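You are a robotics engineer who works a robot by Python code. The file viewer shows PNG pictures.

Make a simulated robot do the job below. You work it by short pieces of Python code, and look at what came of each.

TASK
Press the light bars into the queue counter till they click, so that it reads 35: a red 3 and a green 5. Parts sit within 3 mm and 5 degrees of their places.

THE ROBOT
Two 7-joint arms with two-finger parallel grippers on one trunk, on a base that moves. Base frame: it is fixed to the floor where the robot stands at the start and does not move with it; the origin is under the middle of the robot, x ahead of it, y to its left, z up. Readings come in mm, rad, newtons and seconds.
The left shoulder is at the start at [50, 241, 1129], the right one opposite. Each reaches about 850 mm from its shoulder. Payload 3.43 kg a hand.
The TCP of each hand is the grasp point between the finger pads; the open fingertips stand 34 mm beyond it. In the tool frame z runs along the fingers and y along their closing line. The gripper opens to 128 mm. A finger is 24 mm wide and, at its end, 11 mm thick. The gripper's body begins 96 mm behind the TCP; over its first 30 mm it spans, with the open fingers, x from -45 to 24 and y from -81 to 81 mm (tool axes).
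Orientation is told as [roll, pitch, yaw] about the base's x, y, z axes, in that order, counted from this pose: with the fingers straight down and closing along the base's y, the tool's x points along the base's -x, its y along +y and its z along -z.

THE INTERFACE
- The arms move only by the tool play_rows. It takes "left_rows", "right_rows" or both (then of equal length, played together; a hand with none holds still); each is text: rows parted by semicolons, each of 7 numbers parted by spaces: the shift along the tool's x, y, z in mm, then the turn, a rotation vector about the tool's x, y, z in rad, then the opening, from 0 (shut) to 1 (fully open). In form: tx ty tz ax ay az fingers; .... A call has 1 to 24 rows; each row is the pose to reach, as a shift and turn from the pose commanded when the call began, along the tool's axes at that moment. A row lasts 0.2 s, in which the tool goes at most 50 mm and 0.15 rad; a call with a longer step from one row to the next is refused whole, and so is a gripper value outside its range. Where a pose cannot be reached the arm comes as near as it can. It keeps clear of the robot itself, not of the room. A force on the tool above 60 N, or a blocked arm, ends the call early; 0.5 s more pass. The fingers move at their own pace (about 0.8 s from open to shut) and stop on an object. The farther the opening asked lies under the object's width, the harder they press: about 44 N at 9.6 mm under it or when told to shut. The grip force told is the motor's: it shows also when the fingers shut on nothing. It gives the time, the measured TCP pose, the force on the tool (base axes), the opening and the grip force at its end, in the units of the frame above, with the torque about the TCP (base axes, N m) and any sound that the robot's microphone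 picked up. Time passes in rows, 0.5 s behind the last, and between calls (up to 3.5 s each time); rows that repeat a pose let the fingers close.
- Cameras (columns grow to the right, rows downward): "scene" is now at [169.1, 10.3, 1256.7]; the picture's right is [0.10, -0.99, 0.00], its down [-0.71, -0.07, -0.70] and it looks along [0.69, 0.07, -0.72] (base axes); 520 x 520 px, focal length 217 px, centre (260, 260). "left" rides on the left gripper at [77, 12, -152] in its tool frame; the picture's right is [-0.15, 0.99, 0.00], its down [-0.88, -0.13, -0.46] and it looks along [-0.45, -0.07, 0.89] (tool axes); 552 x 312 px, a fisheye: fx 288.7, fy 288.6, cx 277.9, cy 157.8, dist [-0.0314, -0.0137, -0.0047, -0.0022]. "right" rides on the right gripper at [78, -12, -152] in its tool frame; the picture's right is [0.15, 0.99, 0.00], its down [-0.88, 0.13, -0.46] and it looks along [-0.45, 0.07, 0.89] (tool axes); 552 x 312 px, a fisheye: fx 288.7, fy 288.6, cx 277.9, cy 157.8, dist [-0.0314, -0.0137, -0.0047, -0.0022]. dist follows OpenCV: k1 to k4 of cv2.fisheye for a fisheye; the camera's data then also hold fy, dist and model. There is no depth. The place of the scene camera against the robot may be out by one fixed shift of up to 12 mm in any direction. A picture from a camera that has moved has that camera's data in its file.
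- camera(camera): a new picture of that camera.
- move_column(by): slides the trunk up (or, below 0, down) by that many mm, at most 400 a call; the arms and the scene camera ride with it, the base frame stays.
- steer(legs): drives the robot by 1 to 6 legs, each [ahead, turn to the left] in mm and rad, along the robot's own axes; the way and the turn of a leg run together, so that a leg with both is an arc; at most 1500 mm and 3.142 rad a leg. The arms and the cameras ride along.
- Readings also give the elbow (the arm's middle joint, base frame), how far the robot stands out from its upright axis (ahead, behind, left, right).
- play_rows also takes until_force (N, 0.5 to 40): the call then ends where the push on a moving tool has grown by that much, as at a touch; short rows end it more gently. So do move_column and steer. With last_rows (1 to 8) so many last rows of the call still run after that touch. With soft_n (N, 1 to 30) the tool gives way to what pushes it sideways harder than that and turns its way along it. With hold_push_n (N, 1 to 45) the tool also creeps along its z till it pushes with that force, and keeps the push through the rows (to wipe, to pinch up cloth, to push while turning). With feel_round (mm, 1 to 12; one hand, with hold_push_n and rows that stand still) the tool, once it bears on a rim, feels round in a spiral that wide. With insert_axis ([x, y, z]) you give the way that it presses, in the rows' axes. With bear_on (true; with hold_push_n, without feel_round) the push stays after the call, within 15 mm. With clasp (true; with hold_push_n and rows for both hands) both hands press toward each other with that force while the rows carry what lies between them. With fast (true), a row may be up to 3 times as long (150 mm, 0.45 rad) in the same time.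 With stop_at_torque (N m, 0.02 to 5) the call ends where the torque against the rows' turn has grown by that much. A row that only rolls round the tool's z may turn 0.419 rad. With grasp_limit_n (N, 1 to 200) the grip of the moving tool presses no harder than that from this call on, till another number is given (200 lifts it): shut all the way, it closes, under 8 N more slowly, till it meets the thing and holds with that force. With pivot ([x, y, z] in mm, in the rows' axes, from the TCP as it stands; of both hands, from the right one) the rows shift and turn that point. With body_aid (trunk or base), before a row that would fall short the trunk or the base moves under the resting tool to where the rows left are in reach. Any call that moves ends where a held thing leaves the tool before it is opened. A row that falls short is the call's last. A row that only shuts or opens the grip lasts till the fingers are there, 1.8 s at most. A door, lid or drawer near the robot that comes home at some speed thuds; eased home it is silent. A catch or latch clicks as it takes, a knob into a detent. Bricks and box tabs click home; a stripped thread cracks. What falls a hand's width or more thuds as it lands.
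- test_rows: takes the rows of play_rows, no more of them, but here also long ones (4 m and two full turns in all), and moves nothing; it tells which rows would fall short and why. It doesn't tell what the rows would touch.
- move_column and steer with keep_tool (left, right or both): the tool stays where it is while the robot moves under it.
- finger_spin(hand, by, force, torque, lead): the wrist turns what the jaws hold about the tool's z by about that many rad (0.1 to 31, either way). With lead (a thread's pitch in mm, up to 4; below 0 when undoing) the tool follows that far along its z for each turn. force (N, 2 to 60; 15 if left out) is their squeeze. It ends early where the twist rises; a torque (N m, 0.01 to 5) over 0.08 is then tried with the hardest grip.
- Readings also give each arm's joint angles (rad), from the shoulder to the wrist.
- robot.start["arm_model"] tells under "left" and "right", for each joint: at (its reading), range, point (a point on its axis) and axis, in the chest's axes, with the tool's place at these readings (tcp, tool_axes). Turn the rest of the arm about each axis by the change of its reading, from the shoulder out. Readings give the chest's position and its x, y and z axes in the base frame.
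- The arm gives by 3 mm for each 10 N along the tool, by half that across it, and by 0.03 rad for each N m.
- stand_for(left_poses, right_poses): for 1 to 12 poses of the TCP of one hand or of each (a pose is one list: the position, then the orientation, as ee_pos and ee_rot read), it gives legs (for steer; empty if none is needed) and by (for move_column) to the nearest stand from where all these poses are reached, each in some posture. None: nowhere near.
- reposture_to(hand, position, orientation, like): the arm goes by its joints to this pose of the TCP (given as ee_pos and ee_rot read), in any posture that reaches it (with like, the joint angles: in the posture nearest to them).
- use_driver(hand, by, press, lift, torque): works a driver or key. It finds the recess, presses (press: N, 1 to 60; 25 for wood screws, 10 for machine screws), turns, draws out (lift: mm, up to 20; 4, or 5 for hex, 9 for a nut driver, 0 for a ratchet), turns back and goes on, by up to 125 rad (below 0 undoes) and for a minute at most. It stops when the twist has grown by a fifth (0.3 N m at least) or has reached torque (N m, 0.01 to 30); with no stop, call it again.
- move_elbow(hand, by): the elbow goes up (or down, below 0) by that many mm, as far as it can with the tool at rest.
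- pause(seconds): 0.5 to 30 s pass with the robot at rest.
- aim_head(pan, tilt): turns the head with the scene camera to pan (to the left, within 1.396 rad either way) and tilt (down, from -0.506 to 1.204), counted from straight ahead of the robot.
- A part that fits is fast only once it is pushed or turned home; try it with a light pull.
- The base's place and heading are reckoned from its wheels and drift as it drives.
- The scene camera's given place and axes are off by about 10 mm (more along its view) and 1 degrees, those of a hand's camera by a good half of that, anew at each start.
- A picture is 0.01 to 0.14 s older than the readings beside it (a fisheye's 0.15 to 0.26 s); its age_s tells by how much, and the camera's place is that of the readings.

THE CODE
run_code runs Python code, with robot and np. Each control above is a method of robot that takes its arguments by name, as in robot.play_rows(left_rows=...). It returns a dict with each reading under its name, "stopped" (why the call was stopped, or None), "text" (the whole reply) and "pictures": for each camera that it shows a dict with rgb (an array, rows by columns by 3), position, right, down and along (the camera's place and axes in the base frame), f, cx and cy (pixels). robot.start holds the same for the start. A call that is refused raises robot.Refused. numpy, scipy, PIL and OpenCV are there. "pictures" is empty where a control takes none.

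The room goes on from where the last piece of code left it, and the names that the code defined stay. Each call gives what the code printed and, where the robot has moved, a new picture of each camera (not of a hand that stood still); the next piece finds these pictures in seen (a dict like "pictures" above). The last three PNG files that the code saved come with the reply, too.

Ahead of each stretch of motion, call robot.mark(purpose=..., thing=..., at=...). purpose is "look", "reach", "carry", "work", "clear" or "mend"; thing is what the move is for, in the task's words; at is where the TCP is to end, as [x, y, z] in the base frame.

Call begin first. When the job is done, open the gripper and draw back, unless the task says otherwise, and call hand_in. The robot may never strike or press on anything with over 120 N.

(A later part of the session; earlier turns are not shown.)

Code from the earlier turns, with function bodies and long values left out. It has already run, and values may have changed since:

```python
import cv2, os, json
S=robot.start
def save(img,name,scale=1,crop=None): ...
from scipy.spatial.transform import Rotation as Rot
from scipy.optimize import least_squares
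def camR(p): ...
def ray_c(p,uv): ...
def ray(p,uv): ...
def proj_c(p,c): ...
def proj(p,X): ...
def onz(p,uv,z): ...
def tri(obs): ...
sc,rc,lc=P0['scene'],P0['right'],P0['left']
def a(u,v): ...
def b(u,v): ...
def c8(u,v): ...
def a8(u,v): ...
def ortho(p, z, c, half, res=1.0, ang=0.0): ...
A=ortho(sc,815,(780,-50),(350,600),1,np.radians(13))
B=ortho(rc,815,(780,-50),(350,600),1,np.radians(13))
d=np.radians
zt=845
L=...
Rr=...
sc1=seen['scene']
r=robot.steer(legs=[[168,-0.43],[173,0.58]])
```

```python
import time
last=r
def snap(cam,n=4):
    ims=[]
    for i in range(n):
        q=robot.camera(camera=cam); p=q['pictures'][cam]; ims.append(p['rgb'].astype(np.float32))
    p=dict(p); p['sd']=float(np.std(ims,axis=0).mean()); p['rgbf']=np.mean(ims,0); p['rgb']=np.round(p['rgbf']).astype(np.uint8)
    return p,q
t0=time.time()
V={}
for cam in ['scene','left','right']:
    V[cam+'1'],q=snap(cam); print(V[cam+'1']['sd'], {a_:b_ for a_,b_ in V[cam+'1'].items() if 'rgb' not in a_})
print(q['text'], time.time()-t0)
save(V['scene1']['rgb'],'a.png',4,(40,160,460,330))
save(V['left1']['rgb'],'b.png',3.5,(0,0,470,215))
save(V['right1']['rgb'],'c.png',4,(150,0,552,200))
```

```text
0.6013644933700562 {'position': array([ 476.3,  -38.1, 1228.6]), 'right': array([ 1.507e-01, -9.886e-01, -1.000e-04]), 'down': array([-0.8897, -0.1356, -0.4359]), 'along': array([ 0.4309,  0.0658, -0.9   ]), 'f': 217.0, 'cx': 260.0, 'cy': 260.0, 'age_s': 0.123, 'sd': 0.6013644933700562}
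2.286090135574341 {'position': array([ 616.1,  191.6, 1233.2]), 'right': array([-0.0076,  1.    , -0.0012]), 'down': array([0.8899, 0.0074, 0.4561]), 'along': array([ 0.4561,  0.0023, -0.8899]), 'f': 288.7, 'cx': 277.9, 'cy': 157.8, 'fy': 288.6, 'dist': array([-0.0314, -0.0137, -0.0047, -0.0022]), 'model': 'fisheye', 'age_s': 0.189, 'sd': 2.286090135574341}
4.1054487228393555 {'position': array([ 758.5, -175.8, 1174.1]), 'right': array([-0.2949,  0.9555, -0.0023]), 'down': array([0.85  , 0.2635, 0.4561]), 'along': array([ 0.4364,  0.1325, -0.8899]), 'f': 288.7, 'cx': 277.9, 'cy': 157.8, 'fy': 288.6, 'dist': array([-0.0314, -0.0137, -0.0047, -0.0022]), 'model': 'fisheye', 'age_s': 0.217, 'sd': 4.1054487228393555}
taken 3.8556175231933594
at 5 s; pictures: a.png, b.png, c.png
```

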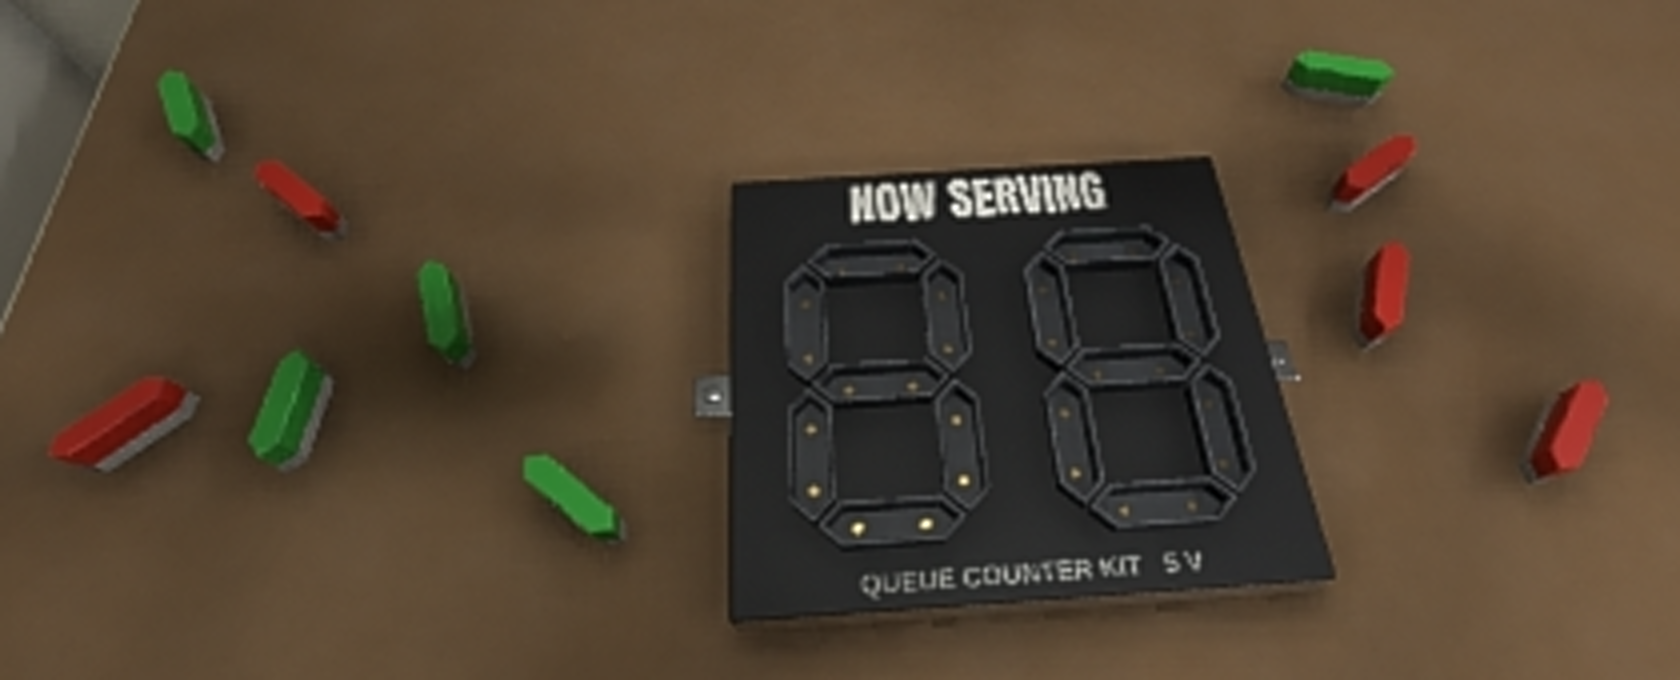

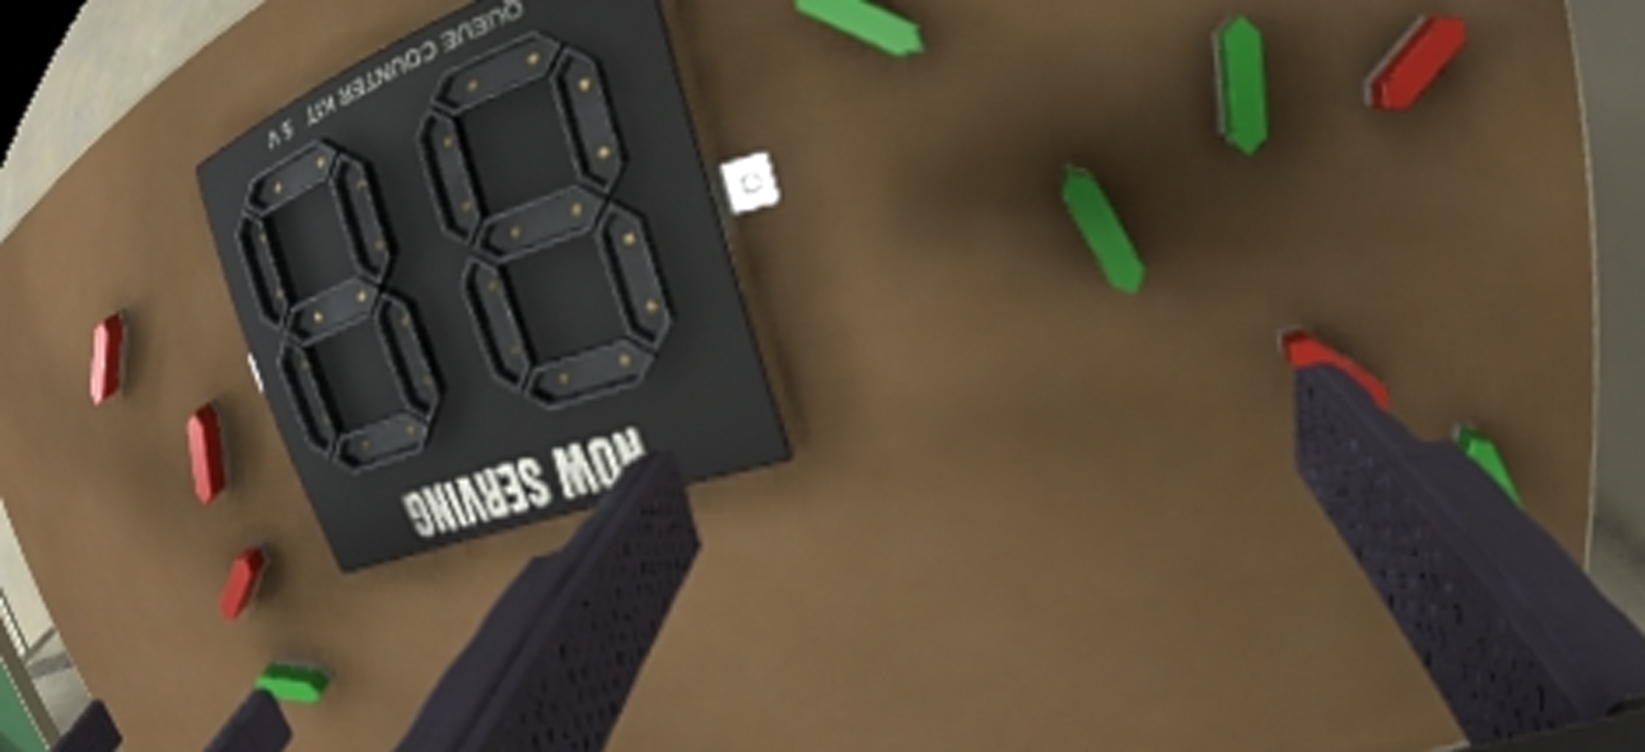

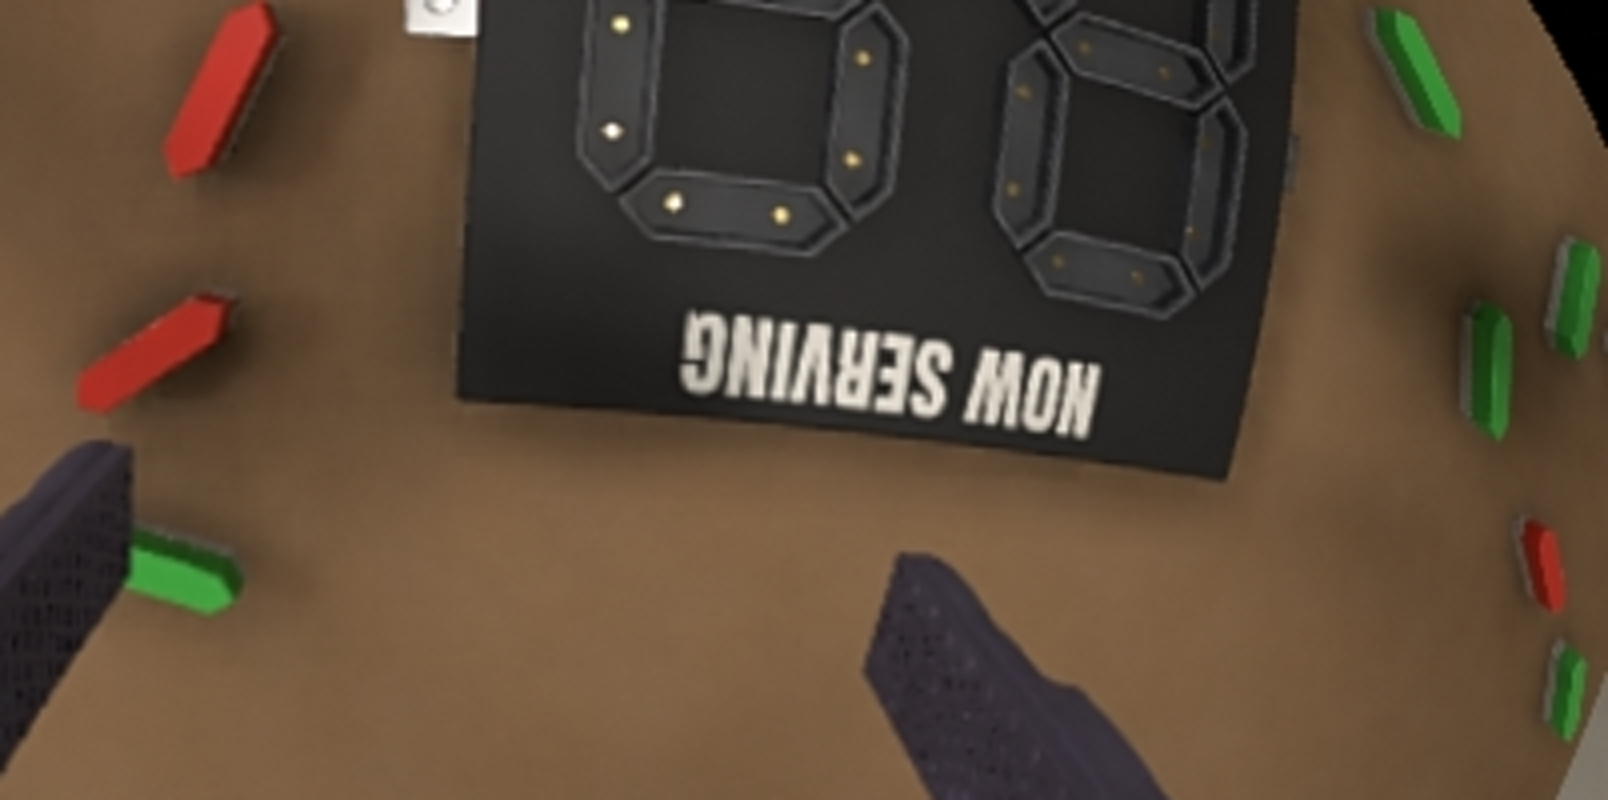

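```python
V['scene0']=dict(sc);V['left0']=dict(lc);V['right0']=dict(rc);V['scene0b']=dict(sc1)
for k in V: V[k]['cam']='scene' if k.startswith('scene') else ('left' if k.startswith('left') else 'right'); V[k]['pre']=k[-1] in '0b'
def unz(u,v,s,x0,y0): return np.array([x0+(u+.5)/s-.5,y0+(v+.5)/s-.5])
A1=lambda u,v: unz(u,v,4,40,160); B1=lambda u,v: unz(u,v,3.5,0,0); C1=lambda u,v: unz(u,v,4,150,0); B0=lambda u,v: unz(u,v,6,215,145)
# dot key: (digit, seg, sign) ; sign + = forward (vertical seg) or left (horizontal seg)
dots={}
dots['scene1']={('3','d',1):A1(857,528),('3','d',-1):A1(925,523),('3','e',-1):A1(813,490),('3','e',1):A1(811,429),('3','c',-1):A1(963,480),('3','c',1):A1(956,420),('3','g',1):A1(849,390),('3','g',-1):A1(912,386),('3','f',-1):A1(808,358),('3','f',1):A1(806,303),('3','b',-1):A1(948,349),('3','b',1):A1(941,295),
('5','d',1):A1(1124,511),('5','d',-1):A1(1191,506),('5','e',-1):A1(1075,472),('5','e',1):A1(1064,413),('5','c',-1):A1(1222,464),('5','g',1):A1(1097,375),('5','f',-1):A1(1052,343),('5','f',1):A1(1043,290)}
dots['left1']={('3','d',1):B1(533,58),('3','d',-1):B1(472,86),('3','e',-1):B1(584,84),('3','e',1):B1(603,152),('3','c',-1):B1(448,141),('3','c',1):B1(467,205),('3','g',1):B1(577,209),('3','g',-1):B1(515,232),('3','f',-1):B1(629,238),('3','f',1):B1(651,306),('3','b',-1):B1(492,286),('3','b',1):B1(515,350),('3','a',1):B1(624,359),('3','a',-1):B1(564,378),
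('5','d',1):B1(320,162),('5','d',-1):B1(277,188),('5','e',-1):B1(361,184),('5','e',1):B1(380,245),('5','g',1):B1(361,296),('5','g',-1):B1(317,316),('5','f',-1):B1(405,321),('5','f',1):B1(428,381),('5','a',1):B1(411,430)}
dots['right1']={('5','b',-1):C1(620,23),('5','b',1):C1(611,130),('5','a',-1):C1(673,202),('5','a',1):C1(781,215),('5','f',1):C1(852,160),('5','f',-1):C1(863,58),('3','b',-1):C1(1023,92),('3','b',1):C1(1012,189),('3','a',-1):C1(1058,262),('3','a',1):C1(1137,278),('3','f',1):C1(1191,231),('3','g',-1):C1(1084,48),('3','g',1):C1(1164,71)}
dots['right0']={('5','d',-1):B0(349,303),('5','d',1):B0(487,293),('5','c',-1):B0(275,379),('5','c',1):B0(288,477),('5','e',-1):B0(572,355),('5','e',1):B0(575,454),('5','b',-1):B0(309,589),('5','f',-1):B0(581,570),('3','c',-1):B0(790,333),('3','c',1):B0(786,436),('3','b',-1):B0(773,547),('3','d',-1):B0(872,254)}
def refine_dot(p,uv,rad=3):
    im=p.get('rgbf',p['rgb']).astype(float); g=im[...,0]-im[...,2]
    lum=im.sum(2)/3
    uv=np.array(uv,float)
    for it in range(4):
        x0,y0=int(round(uv[0])),int(round(uv[1])); R=int(rad+2)
        if x0-R<0 or y0-R<0 or x0+R>=g.shape[1] or y0+R>=g.shape[0]: return uv,0
        ys,xs=np.mgrid[y0-R:y0+R+1,x0-R:x0+R+1]
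        w=g[ys,xs]; dd=np.hypot(xs-uv[0],ys-uv[1]); bg=np.median(w[dd>rad])
        w=w-bg; pk=w[dd<=rad].max(); w=np.clip(w-0.3*pk,0,None)*(dd<=rad)
        if w.sum()<=0: return uv,0
        uv=np.array([(w*xs).sum(),(w*ys).sum()])/w.sum()
    return uv,pk
for k in dots:
    dd=[]
    for key,uv in dots[k].items():
        n,pk=refine_dot(V[k],uv,2); dd.append(np.r_[n-uv,pk])
    dd=np.array(dd); print(k,dd.mean(0).round(2),dd.std(0).round(2))
SEG={'a':(1,0,1),'g':(0,0,1),'d':(-1,0,1),'f':(.5,.5,0),'b':(.5,-.5,0),'e':(-.5,.5,0),'c':(-.5,-.5,0)}
pts={}
pts['scene1']={'BL':A1(733,185),'BR':A1(1212,156),'FR':A1(1336,578),'FL':A1(729,622)}
pts['left1']={'BL':B1(791,458),'BR':B1(343,574),'FR':B1(196,167)}
pts['right1']={'BL':C1(1227,481),'BR':C1(457,400)}
pts['right0']={'FR':B0(78,176),'FL':B0(1228,76)}
pts['left0']={'FL':b(636,516)}
pts['scene0']={'BL':a8(104,175),'BR':a8(738,128),'FR':a8(993,540),'FL':a8(182,620)}
par={'scene':np.zeros(6),'left':np.zeros(6),'right':np.zeros(6),'odo':np.zeros(4),'board':np.array([700,-66,822,0.227]),'geo':np.array([75.,75.,130.,34.]),'cor':np.array([130.,-125.,142.,0.])}
def corr(p,P=None):
    P=P or par; c=P[p['cam']]; R=camR(p); pos=p['position']+R@c[:3]; R=R@Rot.from_rotvec(c[3:]).as_matrix()
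    if p.get('pre'):
        o=P['odo']; Z=Rot.from_rotvec([0,0,o[3]]).as_matrix(); pos=Z@pos+o[:3]; R=Z@R
    q=dict(p); q['position']=pos; q['right'],q['down'],q['along']=R.T; return q
def b2w(u,v,dz=0,P=None):
    P=P or par; x,y,z,t=P['board']; return np.array([x+u*np.cos(t)-v*np.sin(t),y+u*np.sin(t)+v*np.cos(t),z+dz])
def seguv(dg,sg,P=None):
    P=P or par; pu,pv,D,s=P['geo']; su,sv,h=SEG[sg]; return su*pu,sv*pv+(D/2 if dg=='3' else -D/2),h
def dotw(key,P=None):
    P=P or par; u,v,h=seguv(key[0],key[1],P); s=P['geo'][3]/2*key[2]
    return b2w(u+(0 if h else s),v+(s if h else 0),0,P)
def corw(n,P=None):
    P=P or par; c=P['cor']; return b2w(c[0] if n[0]=='B' else c[1], c[2] if n[1]=='L' else -c[2], c[3],P)
def pack(P,keys): return np.concatenate([P[k] for k in keys])
def unpack(x,keys,P0):
    P=dict(P0); i=0
    for k in keys: n=len(P0[k]); P[k]=x[i:i+n]; i+=n
    return P
def resid(P,verbose=False):
    out=[]
    for k in V:
        p=corr(V[k],P); rr=[]
        if k in dots and dots[k]: rr.append((proj(p,[dotw(key,P) for key in dots[k]])-np.array(list(dots[k].values()))).ravel()/0.25)
        if k in pts: rr.append((proj(p,[corw(key,P) for key in pts[k]])-np.array(list(pts[k].values()))).ravel()/0.5)
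        if verbose and rr: print(k,[np.sqrt(np.mean(x**2)).round(2) for x in rr])
        out+=rr
    out.append(P['scene']/np.array([8,8,12,.012,.012,.012]))
    for c in ['left','right']: out.append(P[c]/np.array([4,4,5,.007,.007,.007]))
    out.append(P['odo']/np.array([5,5,1,.01])); out.append(P['cor'][3:]/2)
    return np.concatenate(out)
def solve(keys=None):
    global par
    keys=keys or list(par.keys())
    s=least_squares(lambda x:resid(unpack(x,keys,par)),pack(par,keys),loss='soft_l1',x_scale='jac')
    par=unpack(s.x,keys,par); sd=unpack(np.sqrt(np.diag(np.linalg.pinv(s.jac.T@s.jac))),keys,par)
    resid(par,True)
    for k in keys: print(k,par[k].round(4),'+-',sd[k].round(3))
np.set_printoptions(suppress=True,linewidth=160)
solve()
```

```text
scene1 [ 4.000e-02 -2.000e-02  2.764e+01] [ 0.12  0.15 13.46]
left1 [-0.1  -0.05 27.63] [0.17 0.13 9.59]
right1 [ 0.04  0.06 36.97] [ 0.21  0.24 16.98]
right0 [ 0.03  0.16 18.54] [0.13 0.12 2.5 ]
scene1 [np.float64(0.46), np.float64(0.53)]
left1 [np.float64(0.65), np.float64(0.46)]
right1 [np.float64(0.8), np.float64(0.53)]
scene0 [np.float64(0.67)]
left0 [np.float64(1.86)]
right0 [np.float64(1.01), np.float64(0.62)]
scene [-7.1964 -0.2548 11.7688 -0.0048 -0.0064 -0.0112] +- [3.649 4.346 4.397 0.005 0.005 0.004]
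left [-0.3439  4.0088 -5.9233 -0.0123 -0.0031 -0.0009] +- [3.495 3.833 4.607 0.005 0.005 0.004]
right [-0.7276 -2.1754 10.1878  0.0054  0.0098  0.0038] +- [3.711 3.52  4.934 0.004 0.004 0.004]
odo [ 3.405  -2.4384 -0.1516 -0.0025] +- [3.683 2.272 0.829 0.003]
board [687.5633 -58.8983 825.8762   0.233 ] +- [3.613 3.08  7.293 0.004]
geo [ 72.3051  72.2225 126.2018  32.1447] +- [0.827 0.813 1.39  0.381]
cor [ 137.9977 -110.8119  138.8379   -2.6784] +- [1.672 1.322 1.572 0.841]
at 5 s; pictures: none, as the robot has not moved
```

```python
R0=np.diag([-1.,1,-1])
def toolR(rpy): return Rot.from_euler('xyz',rpy).as_matrix()@R0
def attach(p,r,h):
    p['tp']=np.array(r[h+'_ee_pos'],float); p['tR']=toolR(r[h+'_ee_rot']); p['w']=r[h+'_width']; p['cam']=h
for h in ['left','right']:
    attach(V[h+'1'],last,h); attach(V[h+'0'],S,h)
    p=V[h+'1']; print(h,(p['position']-p['tp'])@p['tR'],(p['tR'].T@camR(p)).T.round(4))
def t2w(p,X): return p['tp']+np.atleast_2d(X)@p['tR'].T
def zoom(p,c,half,s,marks=(),lines=(),gain=1.0,gamma=1.0):
    hx,hy=(half,half) if np.isscalar(half) else half
    x0,y0=int(round(c[0]-hx)),int(round(c[1]-hy))
    src=p.get('rgbf',p['rgb']).astype(np.float32)
    pad=cv2.copyMakeBorder(src,400,400,400,400,cv2.BORDER_CONSTANT)
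    im=pad[y0+400:y0+400+2*hy,x0+400:x0+400+2*hx]
    im=cv2.resize(im,None,fx=s,fy=s,interpolation=cv2.INTER_CUBIC)
    im=np.clip(255*(np.clip(im,0,255)/255)**gamma*gain,0,255).astype(np.uint8).copy()
    T=lambda uv:((np.array(uv)-[x0,y0]+.5)*s-.5)
    for m in marks: cv2.circle(im,tuple(np.round(T(m)).astype(int)),3,(0,255,255),1)
    for l in lines: cv2.polylines(im,[np.round(T(l)*16).astype(np.int32)],False,(255,255,0),1,cv2.LINE_AA,4)
    return im,(x0,y0)
rows=[]
for h in ['left','right']:
    p,_=snap(h,12); attach(p,last,h); p['pre']=False; V[h+'1']=p
    row=[]
    for sg in (-1,1):
        m=proj(p,t2w(p,[[12,64*sg,34],[-12,64*sg,34],[12,75*sg,34],[12,64*sg,0],[-12,64*sg,0]]))
        im,o=zoom(p,m[1]+[sg*10,0],45,8,marks=m,gamma=0.6); print(h,sg,o); row.append(im)
    rows.append(np.hstack(row))
save(np.vstack(rows),'a.png')
```

```text
left [  78.84417463   11.97939746 -152.97892065] [[-0.1449  0.9894  0.0014]
 [-0.8811 -0.1284 -0.4552]
 [-0.4502 -0.0672  0.8904]]
right [  78.04733606  -11.05765379 -152.12202874] [[ 0.1459  0.9893  0.0025]
 [-0.8798  0.1309 -0.457 ]
 [-0.4524  0.0645  0.8895]]
left -1 (141, 119)
left 1 (331, 97)
right -1 (134, 95)
right 1 (325, 118)
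at 5 s; pictures: a.png
```

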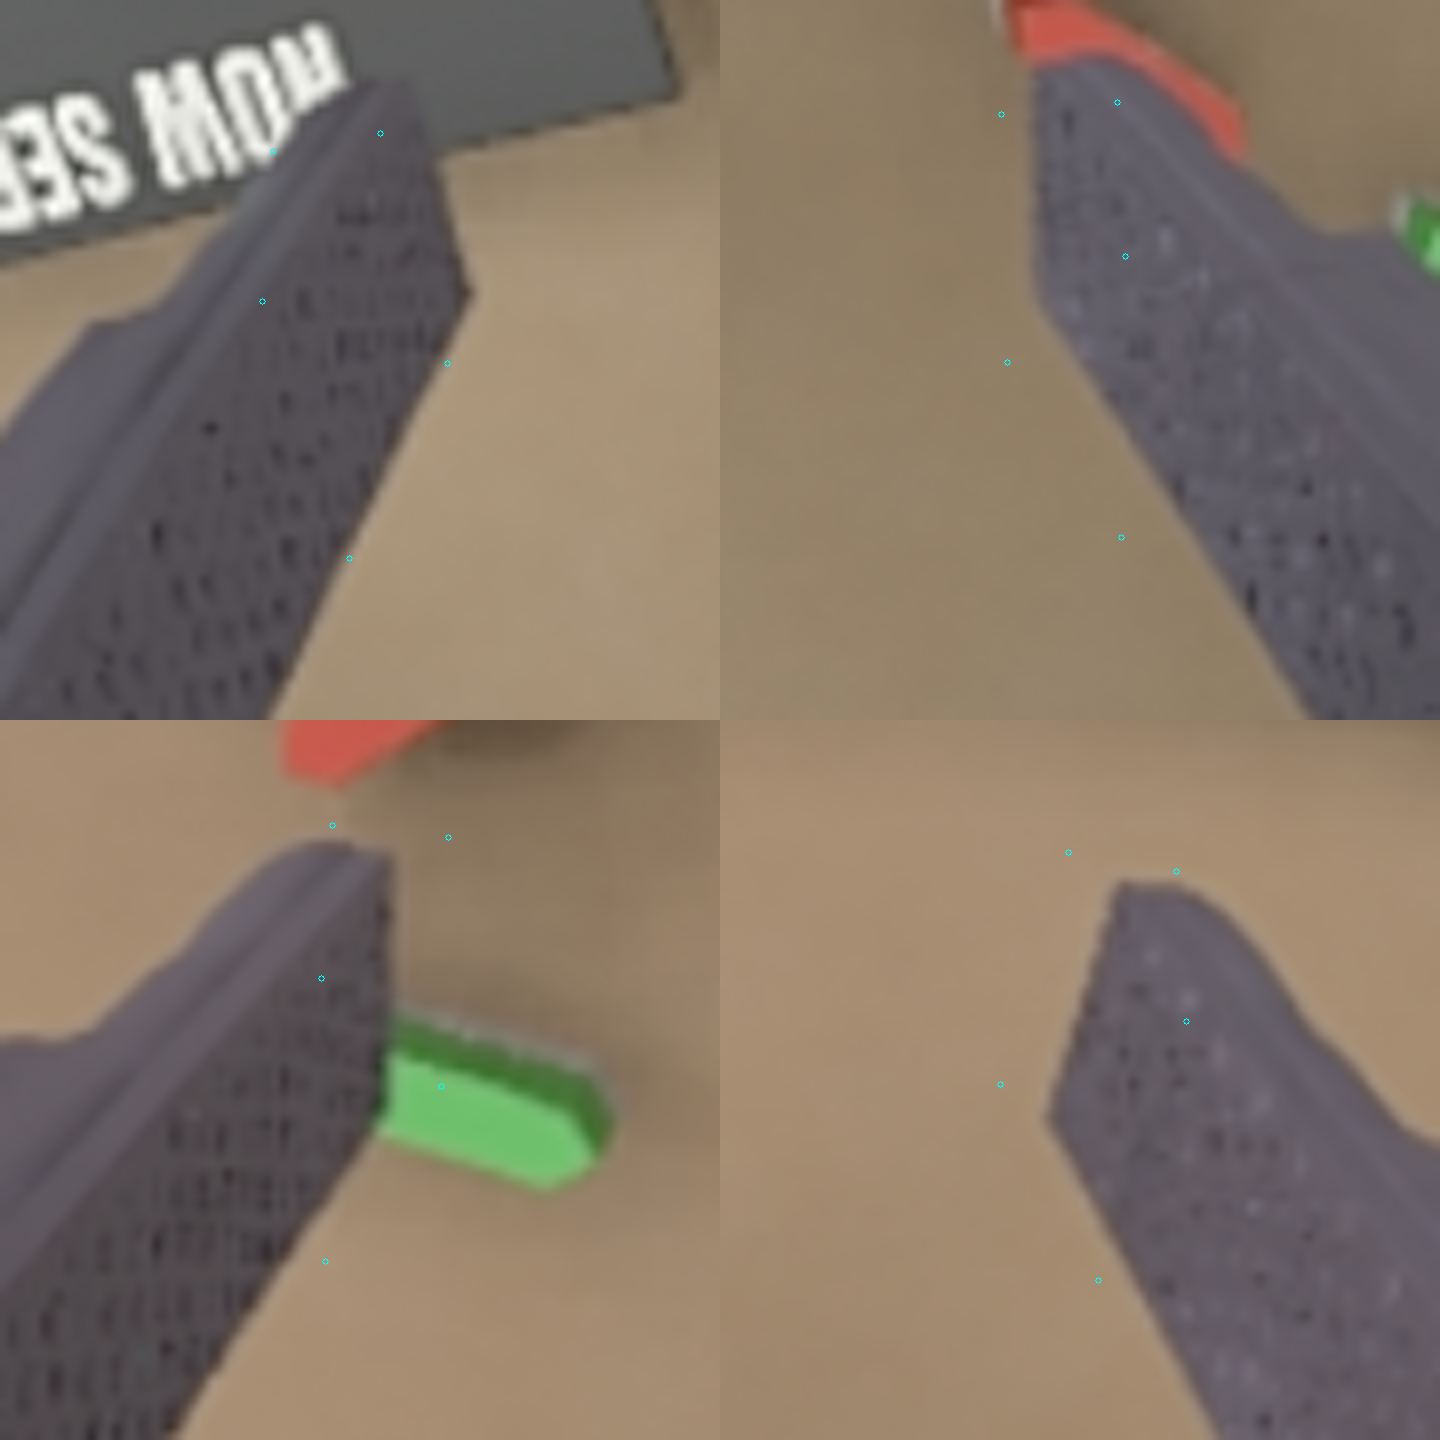

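```python
fing={'left1':{(1,-1):unz(411,82,8,141,119),(-1,-1):unz(473,297,8,141,119),(1,1):unz(1029-720,64,8,331,97),(-1,1):unz(1033-720,297,8,331,97)},
'right1':{(1,-1):unz(394,852-720,8,134,95),(-1,-1):unz(388,1112-720,8,134,95),(1,1):unz(1117-720,880-720,8,325,118),(-1,1):unz(1044-720,1117-720,8,325,118)}}
scr0={'left1':[b(329,775),b(515,780),b(1151,723),b(1376,672)],'right1':[b(226,772),b(494,851),b(1252,893),b(1438,862)]}
rows=[]
for k in scr0:
    row=[]
    for uv in scr0[k]:
        im,o=zoom(V[k],uv,15,12,marks=[uv],gamma=0.6,gain=1.8); row.append(im)
    rows.append(np.hstack(row))
save(np.vstack(rows),'a.png')
p=V['scene1']; row=[]
for h in ['left','right']:
    for sg in (1,-1):
        m=proj(corr(p),t2w(V[h+'1'],[[12,64*sg,34],[-12,64*sg,34]]))
        im,o=zoom(p,m.mean(0),20,10,marks=m,gamma=.7); print(h,sg,o); row.append(im)
save(np.hstack(row),'b.png')
```

```text
left 1 (36, 116)
left -1 (141, 116)
right 1 (311, 117)
right -1 (391, 118)
at 5 s; pictures: a.png, b.png
```

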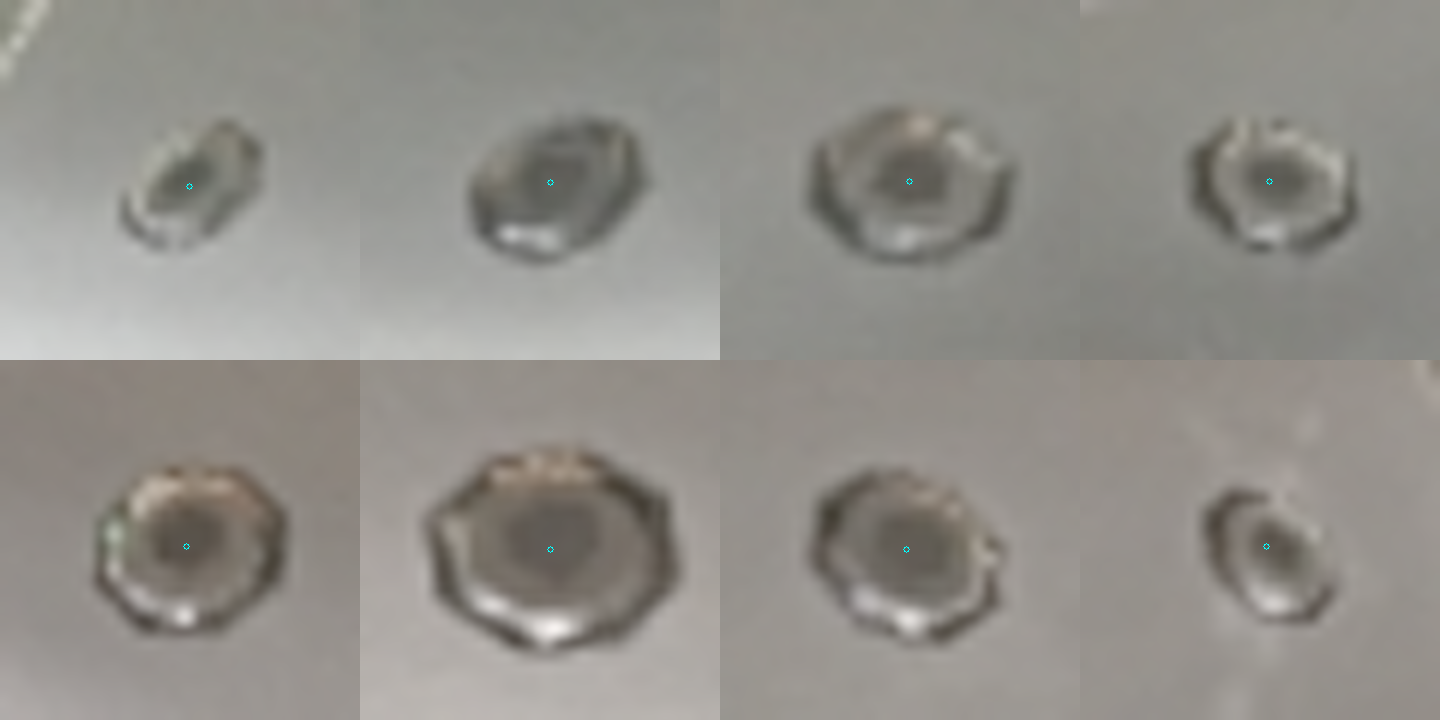

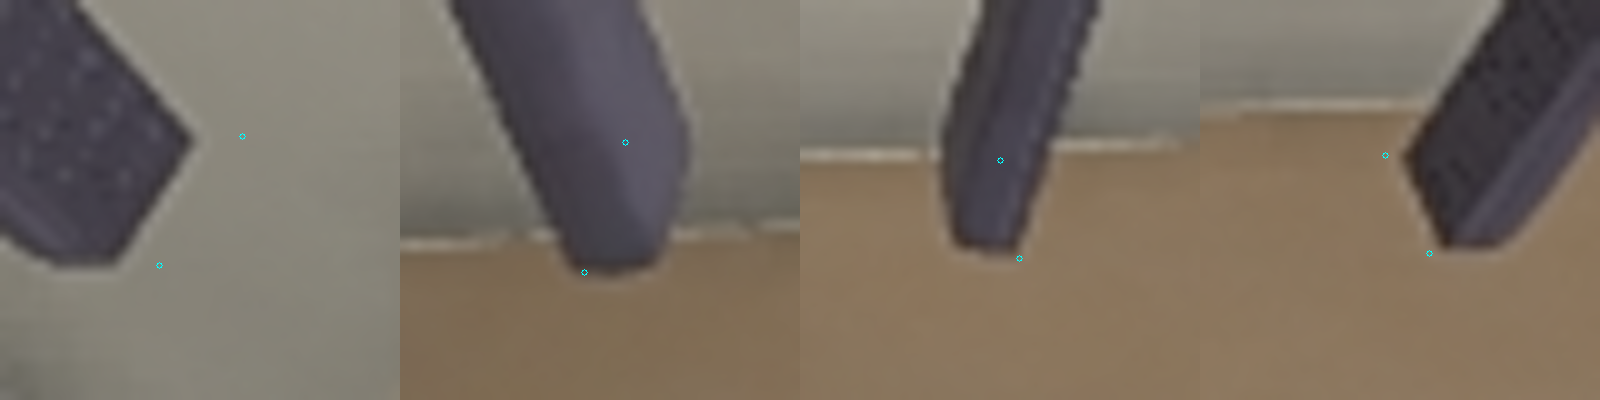

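```python
sfing={('left',-1,1):unz(195,141,10,36,116),('left',1,1):unz(116,267,10,36,116),('right',1,1):unz(1018-800,256,10,311,117),('right',-1,-1):unz(1401-1200,157,10,391,118),('right',1,-1):unz(1445-1200,250,10,391,118)}
def nominal(h):
    vs=[p for p in V.values() if p['cam']==h]
    t=np.mean([(p['position']-p['tp'])@p['tR'] for p in vs],0); R=Rot.from_matrix([p['tR'].T@camR(p) for p in vs]).mean().as_matrix()
    return t,R
NOM={h:(np.array([77.5,12*s,-152]),nominal(h)[1]) for h,s in (('left',1),('right',-1))}
NOMm=dict(NOM)
def fuse(p):
    t,R=NOMm[p['cam']]; R2=camR(p)@R.T; Rm=Rot.from_matrix([R2,p['tR']]).mean().as_matrix()
    p['fR']=Rm; p['fp']=(p['tp']+p['position']-Rm@t)/2
for p in V.values():
    if p['cam']!='scene': fuse(p)
def handeye(h,P=None):
    P=P or par; t,R=NOM[h]; c=P[h]; return t+c[:3],R@Rot.from_rotvec(c[3:]).as_matrix()
def tpose(p,P=None):
    P=P or par; tp,tR=p['fp'],p['fR']; e=P.get('v_'+p.get('name',''))
    if e is not None: tp=tp+e[:3]; tR=Rot.from_rotvec(e[3:]).as_matrix()@tR
    return tp,tR
def corr(p,P=None):
    P=P or par
    if p['cam']=='scene':
        c=P['scene']; R=camR(p); pos=p['position']+R@c[:3]; R=R@Rot.from_rotvec(c[3:]).as_matrix()
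    else:
        t,Rc=handeye(p['cam'],P); tp,tR=tpose(p,P); pos=tp+tR@t; R=tR@Rc
    if p.get('pre'):
        o=P['odo']; Z=Rot.from_rotvec([0,0,o[3]]).as_matrix(); pos=Z@pos+o[:3]; R=Z@R
    q=dict(p); q['position']=pos; q['right'],q['down'],q['along']=R.T; return q
def toolcam(p,P=None):
    t,R=handeye(p['cam'],P); q=dict(p); q['position']=t; q['right'],q['down'],q['along']=R.T; return q
for k in V: V[k]['name']=k
par['fing']=np.array([12.,0,0,34]); par['scr']=np.array([23.,35,65,-105,-105])
par['left']=np.zeros(6);par['right']=np.zeros(6)
for k in ['left1','right1','right0']: par['v_'+k]=np.zeros(6)
def fpt(sx,sy,w,P): f=P['fing']; return [f[1]+sx*f[0],sy*(w/2+f[2]),f[3]]
extra=[]
def resid(P,verbose=False):
    out=[]
    for k in V:
        if not(k in dots or k in pts or k in fing): continue
        p=corr(V[k],P); rr=[]
        if k in dots and dots[k]: rr.append((proj(p,[dotw(key,P) for key in dots[k]])-np.array(list(dots[k].values()))).ravel()/0.25)
        if k in pts: rr.append((proj(p,[corw(key,P) for key in pts[k]])-np.array(list(pts[k].values()))).ravel()/0.5)
        if k in fing: rr.append((proj(toolcam(V[k],P),[fpt(*key,V[k]['w'],P) for key in fing[k]])-np.array(list(fing[k].values()))).ravel()/0.5)
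        if k in scr0:
            s=P['scr']; rr.append((proj(toolcam(V[k],P),[[s[0],-s[2],s[4]],[s[0],-s[1],s[3]],[s[0],s[1],s[3]],[s[0],s[2],s[4]]])-np.array(scr0[k])).ravel()/0.5)
        if k=='scene1':
            X=[]
            for (h,sx,sy) in sfing: tp,tR=tpose(V[h+'1'],P); X.append(tp+tR@fpt(sx,sy,127.8,P))
            rr.append((proj(p,X)-np.array(list(sfing.values()))).ravel()/0.7)
        if verbose and rr: print(k,[float(np.sqrt(np.mean(x**2)).round(2)) for x in rr])
        out+=rr
    out.append(P['scene']/np.array([8,8,12,.015,.015,.015]))
    for c in ['left','right']: out.append(P[c]/np.array([4,4,5,.009,.009,.009]))
    out.append(P['odo']/np.array([5,5,1,.01])); out.append(P['cor'][3:]/2)
    out.append((P['fing']-[12,0,0,34])/np.array([1,.7,2,1]))
    for k in P:
        if k.startswith('v_'): out.append(P[k]/np.array([.5,.5,.5,.0012,.0012,.0012]))
    for f in extra: out.append(f(P))
    return np.concatenate(out)
solve()
```

```text
scene1 [0.46, 0.51, 0.37]
left1 [0.66, 0.55, 0.44, 0.34]
right1 [0.75, 0.61, 0.35, 0.23]
scene0 [0.64]
left0 [0.65]
right0 [1.0, 0.63]
scene [-5.2595 -3.5816 14.3792 -0.0098 -0.0082 -0.0122] +- [1.481 1.582 1.254 0.003 0.003 0.002]
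left [ 1.0459 -2.0728 -3.8604 -0.017  -0.0042 -0.0045] +- [0.939 0.3   1.42  0.003 0.002 0.001]
right [-3.9291 -1.3453 12.3721  0.0053  0.0137  0.0034] +- [0.918 0.392 1.411 0.003 0.002 0.001]
odo [ 4.3114 -2.7375  0.2377 -0.0028] +- [1.001 1.848 0.803 0.003]
board [689.0218 -59.6178 825.6521   0.2342] +- [0.981 0.506 1.419 0.002]
geo [ 71.851   71.8974 125.6584  31.9716] +- [0.194 0.219 0.289 0.142]
cor [ 137.1657 -110.2702  138.1787   -2.5463] +- [0.609 0.586 0.436 0.8  ]
fing [11.5312  0.0299  0.6616 33.9911] +- [0.164 0.684 0.403 0.978]
scr [  21.8514   29.9476   54.4842 -103.3159 -103.2462] +- [1.342 0.588 1.054 1.604 1.604]
v_left1 [ 0.096   0.0788  0.0667 -0.0002 -0.0002  0.0003] +- [0.463 0.474 0.451 0.001 0.001 0.001]
v_right1 [-0.0452 -0.1458 -0.0179  0.0002  0.0001 -0.0007] +- [0.45  0.476 0.439 0.001 0.001 0.001]
v_right0 [ 0.1678  0.1387  0.0107 -0.     -0.0002  0.0003] +- [0.509 0.486 0.474 0.001 0.001 0.001]
at 5 s; pictures: none, as the robot has not moved
```

```python
def hexa(L,W,T): return np.array([[L/2,0],[L/2-T,W/2],[-L/2+T,W/2],[-L/2,0],[-L/2+T,-W/2],[L/2-T,-W/2]])
def prism_faces(pos,R,H,z1,z0,eye,top=True):
    T_=pos+np.c_[H,np.full(len(H),z1)]@R.T; B_=pos+np.c_[H,np.full(len(H),z0)]@R.T
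    F=[T_] if top else []
    n=len(H)
    for i in range(n):
        j=(i+1)%n; e=H[j]-H[i]; nn=R@np.array([e[1],-e[0],0])
        F.append(np.array([T_[i],B_[i],B_[j],T_[j]]) if nn@(eye-T_[i])>0 else None)
    return F
def cover(poly,gx,gy,px):
    a_=0.5*np.sum(poly[:,0]*np.roll(poly[:,1],-1)-poly[:,1]*np.roll(poly[:,0],-1)); s=1 if a_>0 else -1
    c=np.ones(gx.shape,np.float32)
    for i in range(len(poly)):
        e=poly[(i+1)%len(poly)]-poly[i]; n=s*np.array([-e[1],e[0]])/max(np.hypot(*e),1e-12)/px
        c-=np.clip(0.5-(np.float32(n[0])*(gx-np.float32(poly[i,0]))+np.float32(n[1])*(gy-np.float32(poly[i,1]))),0,1)
    return np.clip(c,0,1)
class Patch:
    def __init__(s,p,X,margin=5,ss=2,mask=None,sig=0.6):
        uv=proj(p,X); Hh,Ww=p['rgb'].shape[:2]
        x0,y0=np.floor(uv.min(0)-margin).astype(int); x1,y1=np.ceil(uv.max(0)+margin).astype(int)
        x0=max(x0,0);y0=max(y0,0);x1=min(x1,Ww);y1=min(y1,Hh); s.box=(x0,y0,x1,y1); s.ss=ss; s.sig=sig
        s.img=p.get('rgbf',p['rgb'])[y0:y1,x0:x1].astype(np.float32)
        ys,xs=np.mgrid[0:(y1-y0)*ss,0:(x1-x0)*ss]
        d=ray_c(p,np.c_[(x0+(xs.ravel()+.5)/ss-.5),(y0+(ys.ravel()+.5)/ss-.5)])
        m=d.mean(0); m/=np.linalg.norm(m); ex=np.cross([0,1,0],m); ex/=np.linalg.norm(ex); s.Q=np.c_[ex,np.cross(m,ex),m]
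        d=d@s.Q; s.f=p['f'] if p.get('model') else p['f']/m[2]**1.5
        s.gx=(s.f*d[:,0]/d[:,2]).reshape(xs.shape).astype(np.float32); s.gy=(s.f*d[:,1]/d[:,2]).reshape(xs.shape).astype(np.float32)
        M=np.zeros(s.img.shape[:2],np.uint8); cv2.fillConvexPoly(M,cv2.convexHull(np.round(uv-[x0,y0]).astype(np.int32)),1)
        M=cv2.dilate(M,cv2.getStructuringElement(cv2.MORPH_ELLIPSE,(2*margin+1,)*2))
        if mask is not None: M=M*mask[y0:y1,x0:x1]
        s.M=M>0; yy,xx=np.mgrid[0:y1-y0,0:x1-x0]; s.xx=(xx/(x1-x0)-.5)[s.M]; s.yy=(yy/(y1-y0)-.5)[s.M]
    def pr(s,p,X):
        c=(X-p['position'])@camR(p)@s.Q; return s.f*c[:,:2]/c[:,2:]
    def down(s,c):
        c=cv2.GaussianBlur(c,(0,0),s.sig*s.ss); return cv2.resize(c,s.img.shape[1::-1],interpolation=cv2.INTER_AREA)[s.M]
    def res(s,p,layers,ret=False):
        free=np.ones(s.gx.shape,np.float32); cols=[]
        for F in layers:
            tot=0
            for f in F:
                if f is None: continue
                c=cover(s.pr(p,f),s.gx,s.gy,1/s.ss)*free; tot=tot+c; cols.append(s.down(c))
            free=np.clip(free-tot,0,1)
        bg=s.down(free); cols+=[bg,bg*s.xx,bg*s.yy,bg*s.xx*s.yy,bg*s.xx**2,bg*s.yy**2,cols[0]*s.xx,cols[0]*s.yy]
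        A=np.array(cols,float).T; Y=s.img[s.M].astype(float); mu=Y.mean(0)
        lam=np.full(A.shape[1],1e-6); lam[:-8]=0.05; pri=np.zeros((A.shape[1],3)); pri[:-8]=mu*0.7
        co=np.linalg.solve(A.T@A+np.diag(lam),A.T@Y+lam[:,None]*pri)
        if ret:
            o=s.img.copy(); o[s.M]=A@co; return o
        return (A@co-Y).ravel()
shape=np.array([60.,15,7.5,12,4,2,8])  # L,W,T,Hc, base dL, base dW, Hb
def Rz(t): return Rot.from_rotvec([0,0,t]).as_matrix()
def bar_layers(pos,R,sh,eye):
    L,W,T,Hc,dL,dW,Hb=sh
    return [prism_faces(pos,R,hexa(L,W,T),0,-Hc,eye),prism_faces(pos,R,hexa(L-dL,W-dW,T*(W-dW)/W),-Hc,-Hc-Hb,eye,top=False)]
def bar_pts(pos,R,sh):
    H=hexa(*sh[:3]); return pos+np.r_[np.c_[H,np.zeros(6)],np.c_[H,np.full(6,-sh[3]-sh[6])]]@R.T
tips={'gA':((167,71),(188,126)),'rA':((259,163),(322,212)),'rB':((52,455),(157,378)),'gB':((258,455),(298,351)),'gD':((429,261),(444,337)),'gC':((526,458),(607,529)),'gE':((1296,59),(1394,71)),'rE':((1345,184),(1414,137)),'rC':((1385,321),(1398,243)),'rD':((1562,470),(1599,381))}
bars={}
p=corr(V['scene1'])
for k,(u,v) in tips.items():
    A=onz(p,[A1(*u),A1(*v)],826); d_=A[1]-A[0]; bars[k]=np.r_[A.mean(0)[:2],np.arctan2(d_[1],d_[0])%np.pi]; print(k,bars[k].round(2),np.linalg.norm(d_).round(1))
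def wire(p,pos,R,sh):
    X=bar_pts(pos,R,sh)[:6]; return [proj(p,np.r_[X,X[:1]])]
def showbars(k,zt,c,half,s):
    p=corr(V[k]); ls=[]
    for n,bb in bars.items(): ls+=wire(p,np.r_[bb[:2],zt],Rz(bb[2]),shape)
    return zoom(p,c,half,s,lines=ls)[0]
save(showbars('left1',826,(235,107),(235,107),3),'a.png'); save(showbars('right1',826,(350,100),(200,100),4),'b.png')
```

```text
gA [795.98 448.77   0.73] 51.7
rA [744.33 351.87   1.09] 57.5
rB [596.22 378.02   2.6 ] 55.3
gB [617.59 296.85   0.11] 57.5
gD [687.98 242.1    0.54] 50.5
gC [595.02 139.99   1.06] 56.6
gE [ 936.91 -241.12    1.56] 58.2
rE [ 864.64 -256.6     2.36] 58.8
rC [ 781.49 -256.43    2.93] 52.7
rD [ 711.07 -341.2     2.68] 58.9
at 5 s; pictures: a.png, b.png
```

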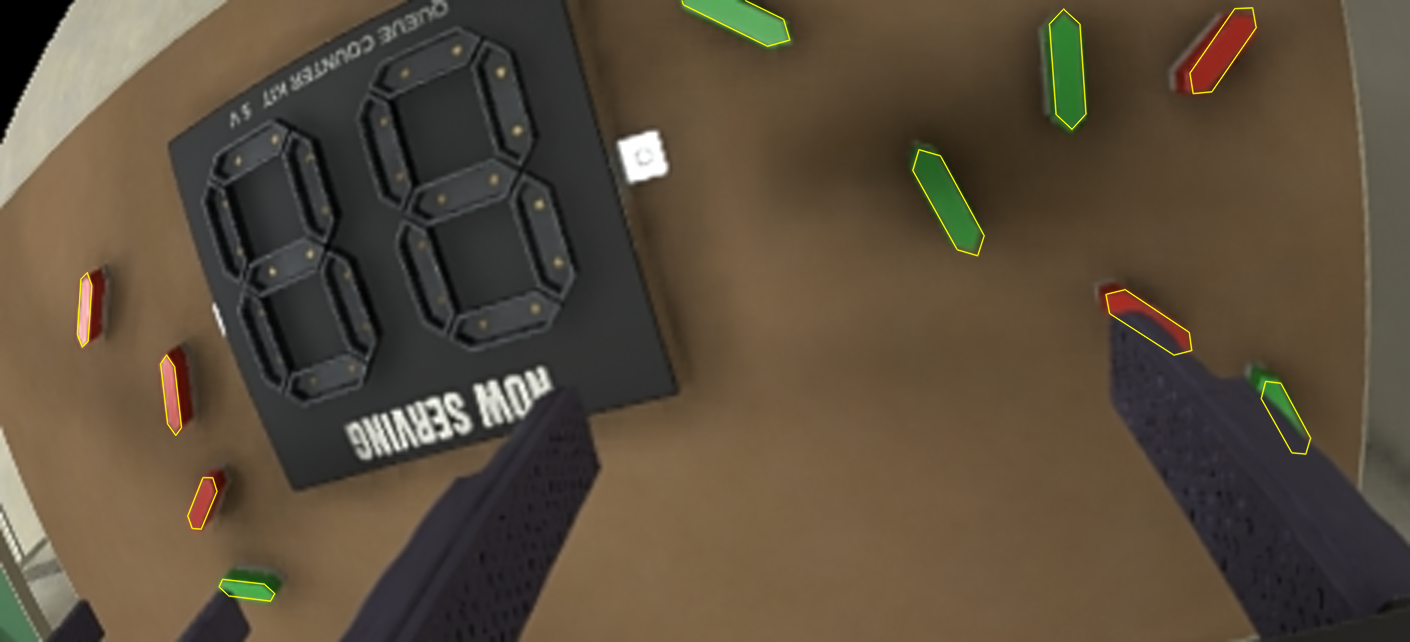

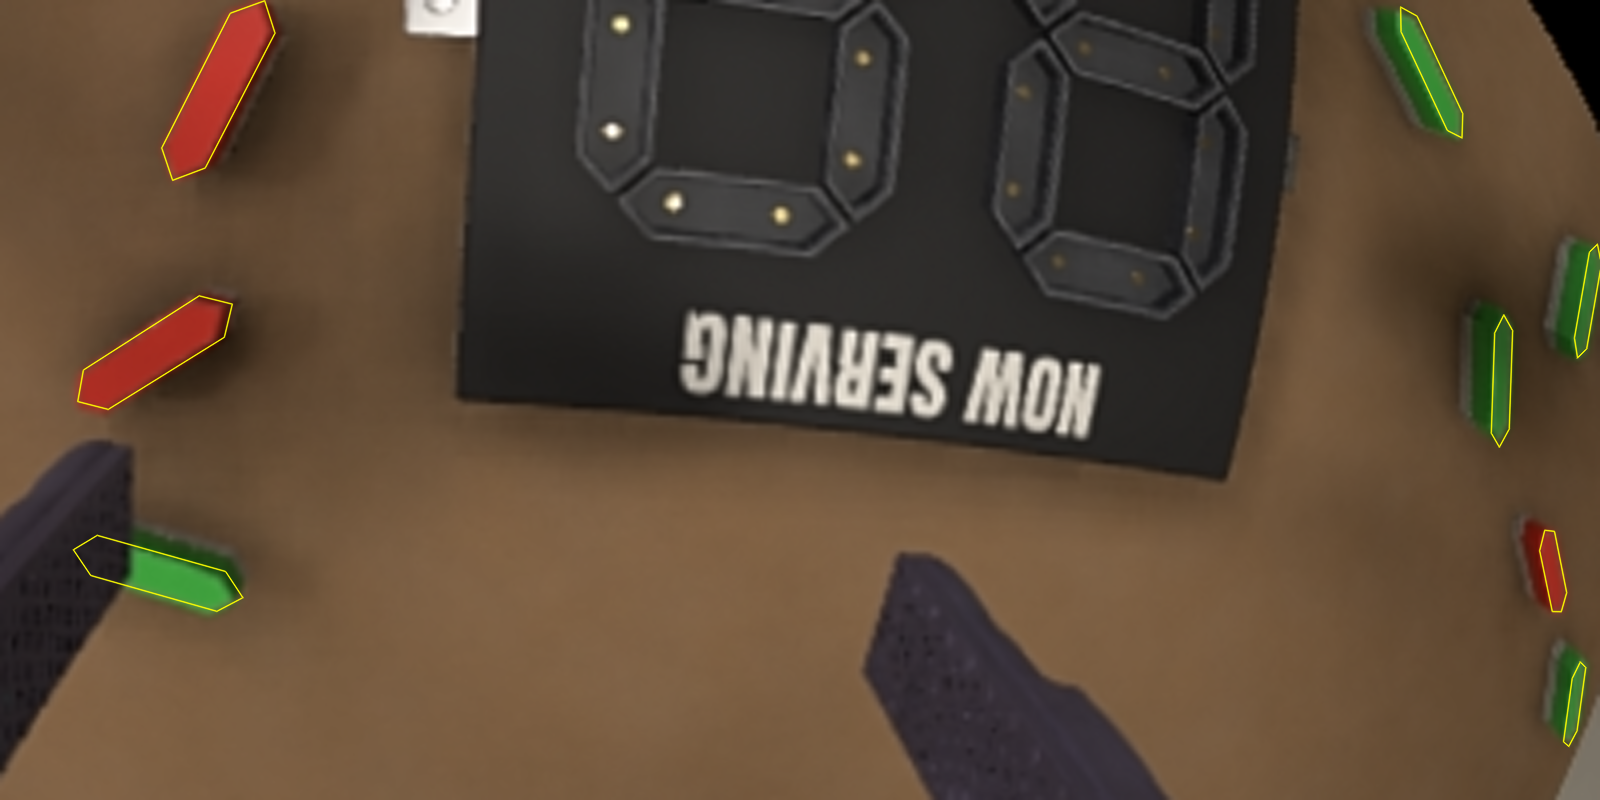

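```python
use={'scene1':list(bars),'left1':['gB','gD','rB','rD','rC','rE'],'right1':['rC','rE','gC','gD','rA']}
ZT=826.
PT={(k,n):Patch(corr(V[k]),bar_pts(np.r_[bars[n][:2],ZT],Rz(bars[n][2]),shape),4,3) for k in use for n in use[k]}
CP={k:corr(V[k]) for k in use}
est={key:bars[key[1]].copy() for key in PT}
def lsq(f,x0,step,**kw):
    x0=np.array(x0,float); step=np.array(step,float)*np.ones(len(x0))
    def J(x):
        return np.array([(f(x+np.eye(len(x))[i]*step[i])-f(x-np.eye(len(x))[i]*step[i]))/(2*step[i]) for i in range(len(x))]).T
    return least_squares(f,x0,J,x_scale=step*10,max_nfev=kw.pop('max_nfev',15),xtol=1e-6,ftol=1e-5,**kw)
def fit1(pt,p,x0,sh,z):
    f=lambda x: pt.res(p,bar_layers(np.r_[x0[:2]+x[:2],z],Rz(x0[2]+x[2]),sh,p['position']))
    s=lsq(f,np.zeros(3),[.1,.1,.004]); return x0+s.x,np.sqrt(np.mean(s.fun**2))
t0=time.time()
shape=np.array([58.,14,7,13,3,2,9])
for it in range(4):
    for key in PT: est[key],e=fit1(PT[key],CP[key[0]],est[key],shape,ZT)
    f=lambda sh: np.concatenate([PT[key].res(CP[key[0]],bar_layers(np.r_[est[key][:2],ZT],Rz(est[key][2]),sh,CP[key[0]]['position'])) for key in PT])
    s=lsq(f,shape,.15,max_nfev=5); shape=s.x; print(shape.round(2),np.sqrt(np.mean(s.fun**2)),time.time()-t0)
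for n in bars:
    print(n,[(k,est[(k,n)].round(3)) for k in use if (k,n) in est])
ims=[]
for key in [('scene1','rB'),('scene1','gB'),('scene1','gE'),('left1','gB'),('right1','rC'),('right1','gC')]:
    o=PT[key].res(CP[key[0]],bar_layers(np.r_[est[key][:2],ZT],Rz(est[key][2]),shape,CP[key[0]]['position']),True)
    im=np.vstack([PT[key].img,o]); ims.append(cv2.resize(np.clip(im,0,255).astype(np.uint8),(int(im.shape[1]*600/im.shape[0]),600),interpolation=cv2.INTER_CUBIC))
save(np.hstack(ims),'a.png')
save(zoom(V['right1'],(385,45),(100,45),8,gamma=.7,gain=1.5)[0],'b.png')
save(zoom(V['left1'],(130,70),(75,70),8,gamma=.7,gain=1.5)[0],'c.png')
```

```text
[58.86 14.69  7.46 13.02  0.41  1.44  8.65] 4.69306314288688 5.7346014976501465
[59.11 14.79  7.54 13.35  0.06  0.99  8.44] 4.555045635370324 9.890523195266724
[59.18 14.81  7.59 13.58 -0.1   0.76  8.42] 4.504695113535262 14.111205816268921
[59.19 14.82  7.59 13.74 -0.16  0.61  8.4 ] 4.482604558300109 18.138647317886353
gA [('scene1', array([792.137, 446.065,   0.68 ]))]
rA [('scene1', array([743.599, 351.27 ,   1.073])), ('right1', array([744.702, 350.399,   1.092]))]
rB [('scene1', array([596.481, 376.318,   2.509])), ('left1', array([598.193, 376.036,   2.499]))]
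gB [('scene1', array([617.852, 296.292,   0.12 ])), ('left1', array([619.349, 296.76 ,   0.116]))]
gD [('scene1', array([684.797, 240.125,   0.528])), ('left1', array([686.117, 240.417,   0.532])), ('right1', array([686.806, 239.577,   0.538]))]
gC [('scene1', array([595.294, 139.025,   1.076])), ('right1', array([597.096, 138.101,   1.097]))]
gE [('scene1', array([ 937.039, -241.46 ,    1.527]))]
rE [('scene1', array([ 864.64 , -256.49 ,    2.382])), ('left1', array([ 865.204, -258.092,    2.361])), ('right1', array([ 866.09 , -258.262,    2.382]))]
rC [('scene1', array([ 780.114, -256.146,    2.97 ])), ('left1', array([ 780.503, -256.438,    2.949])), ('right1', array([ 781.61 , -256.863,    2.959]))]
rD [('scene1', array([ 711.51 , -340.522,    2.667])), ('left1', array([ 712.259, -341.144,    2.655]))]
at 5 s; pictures: a.png, b.png, c.png
```

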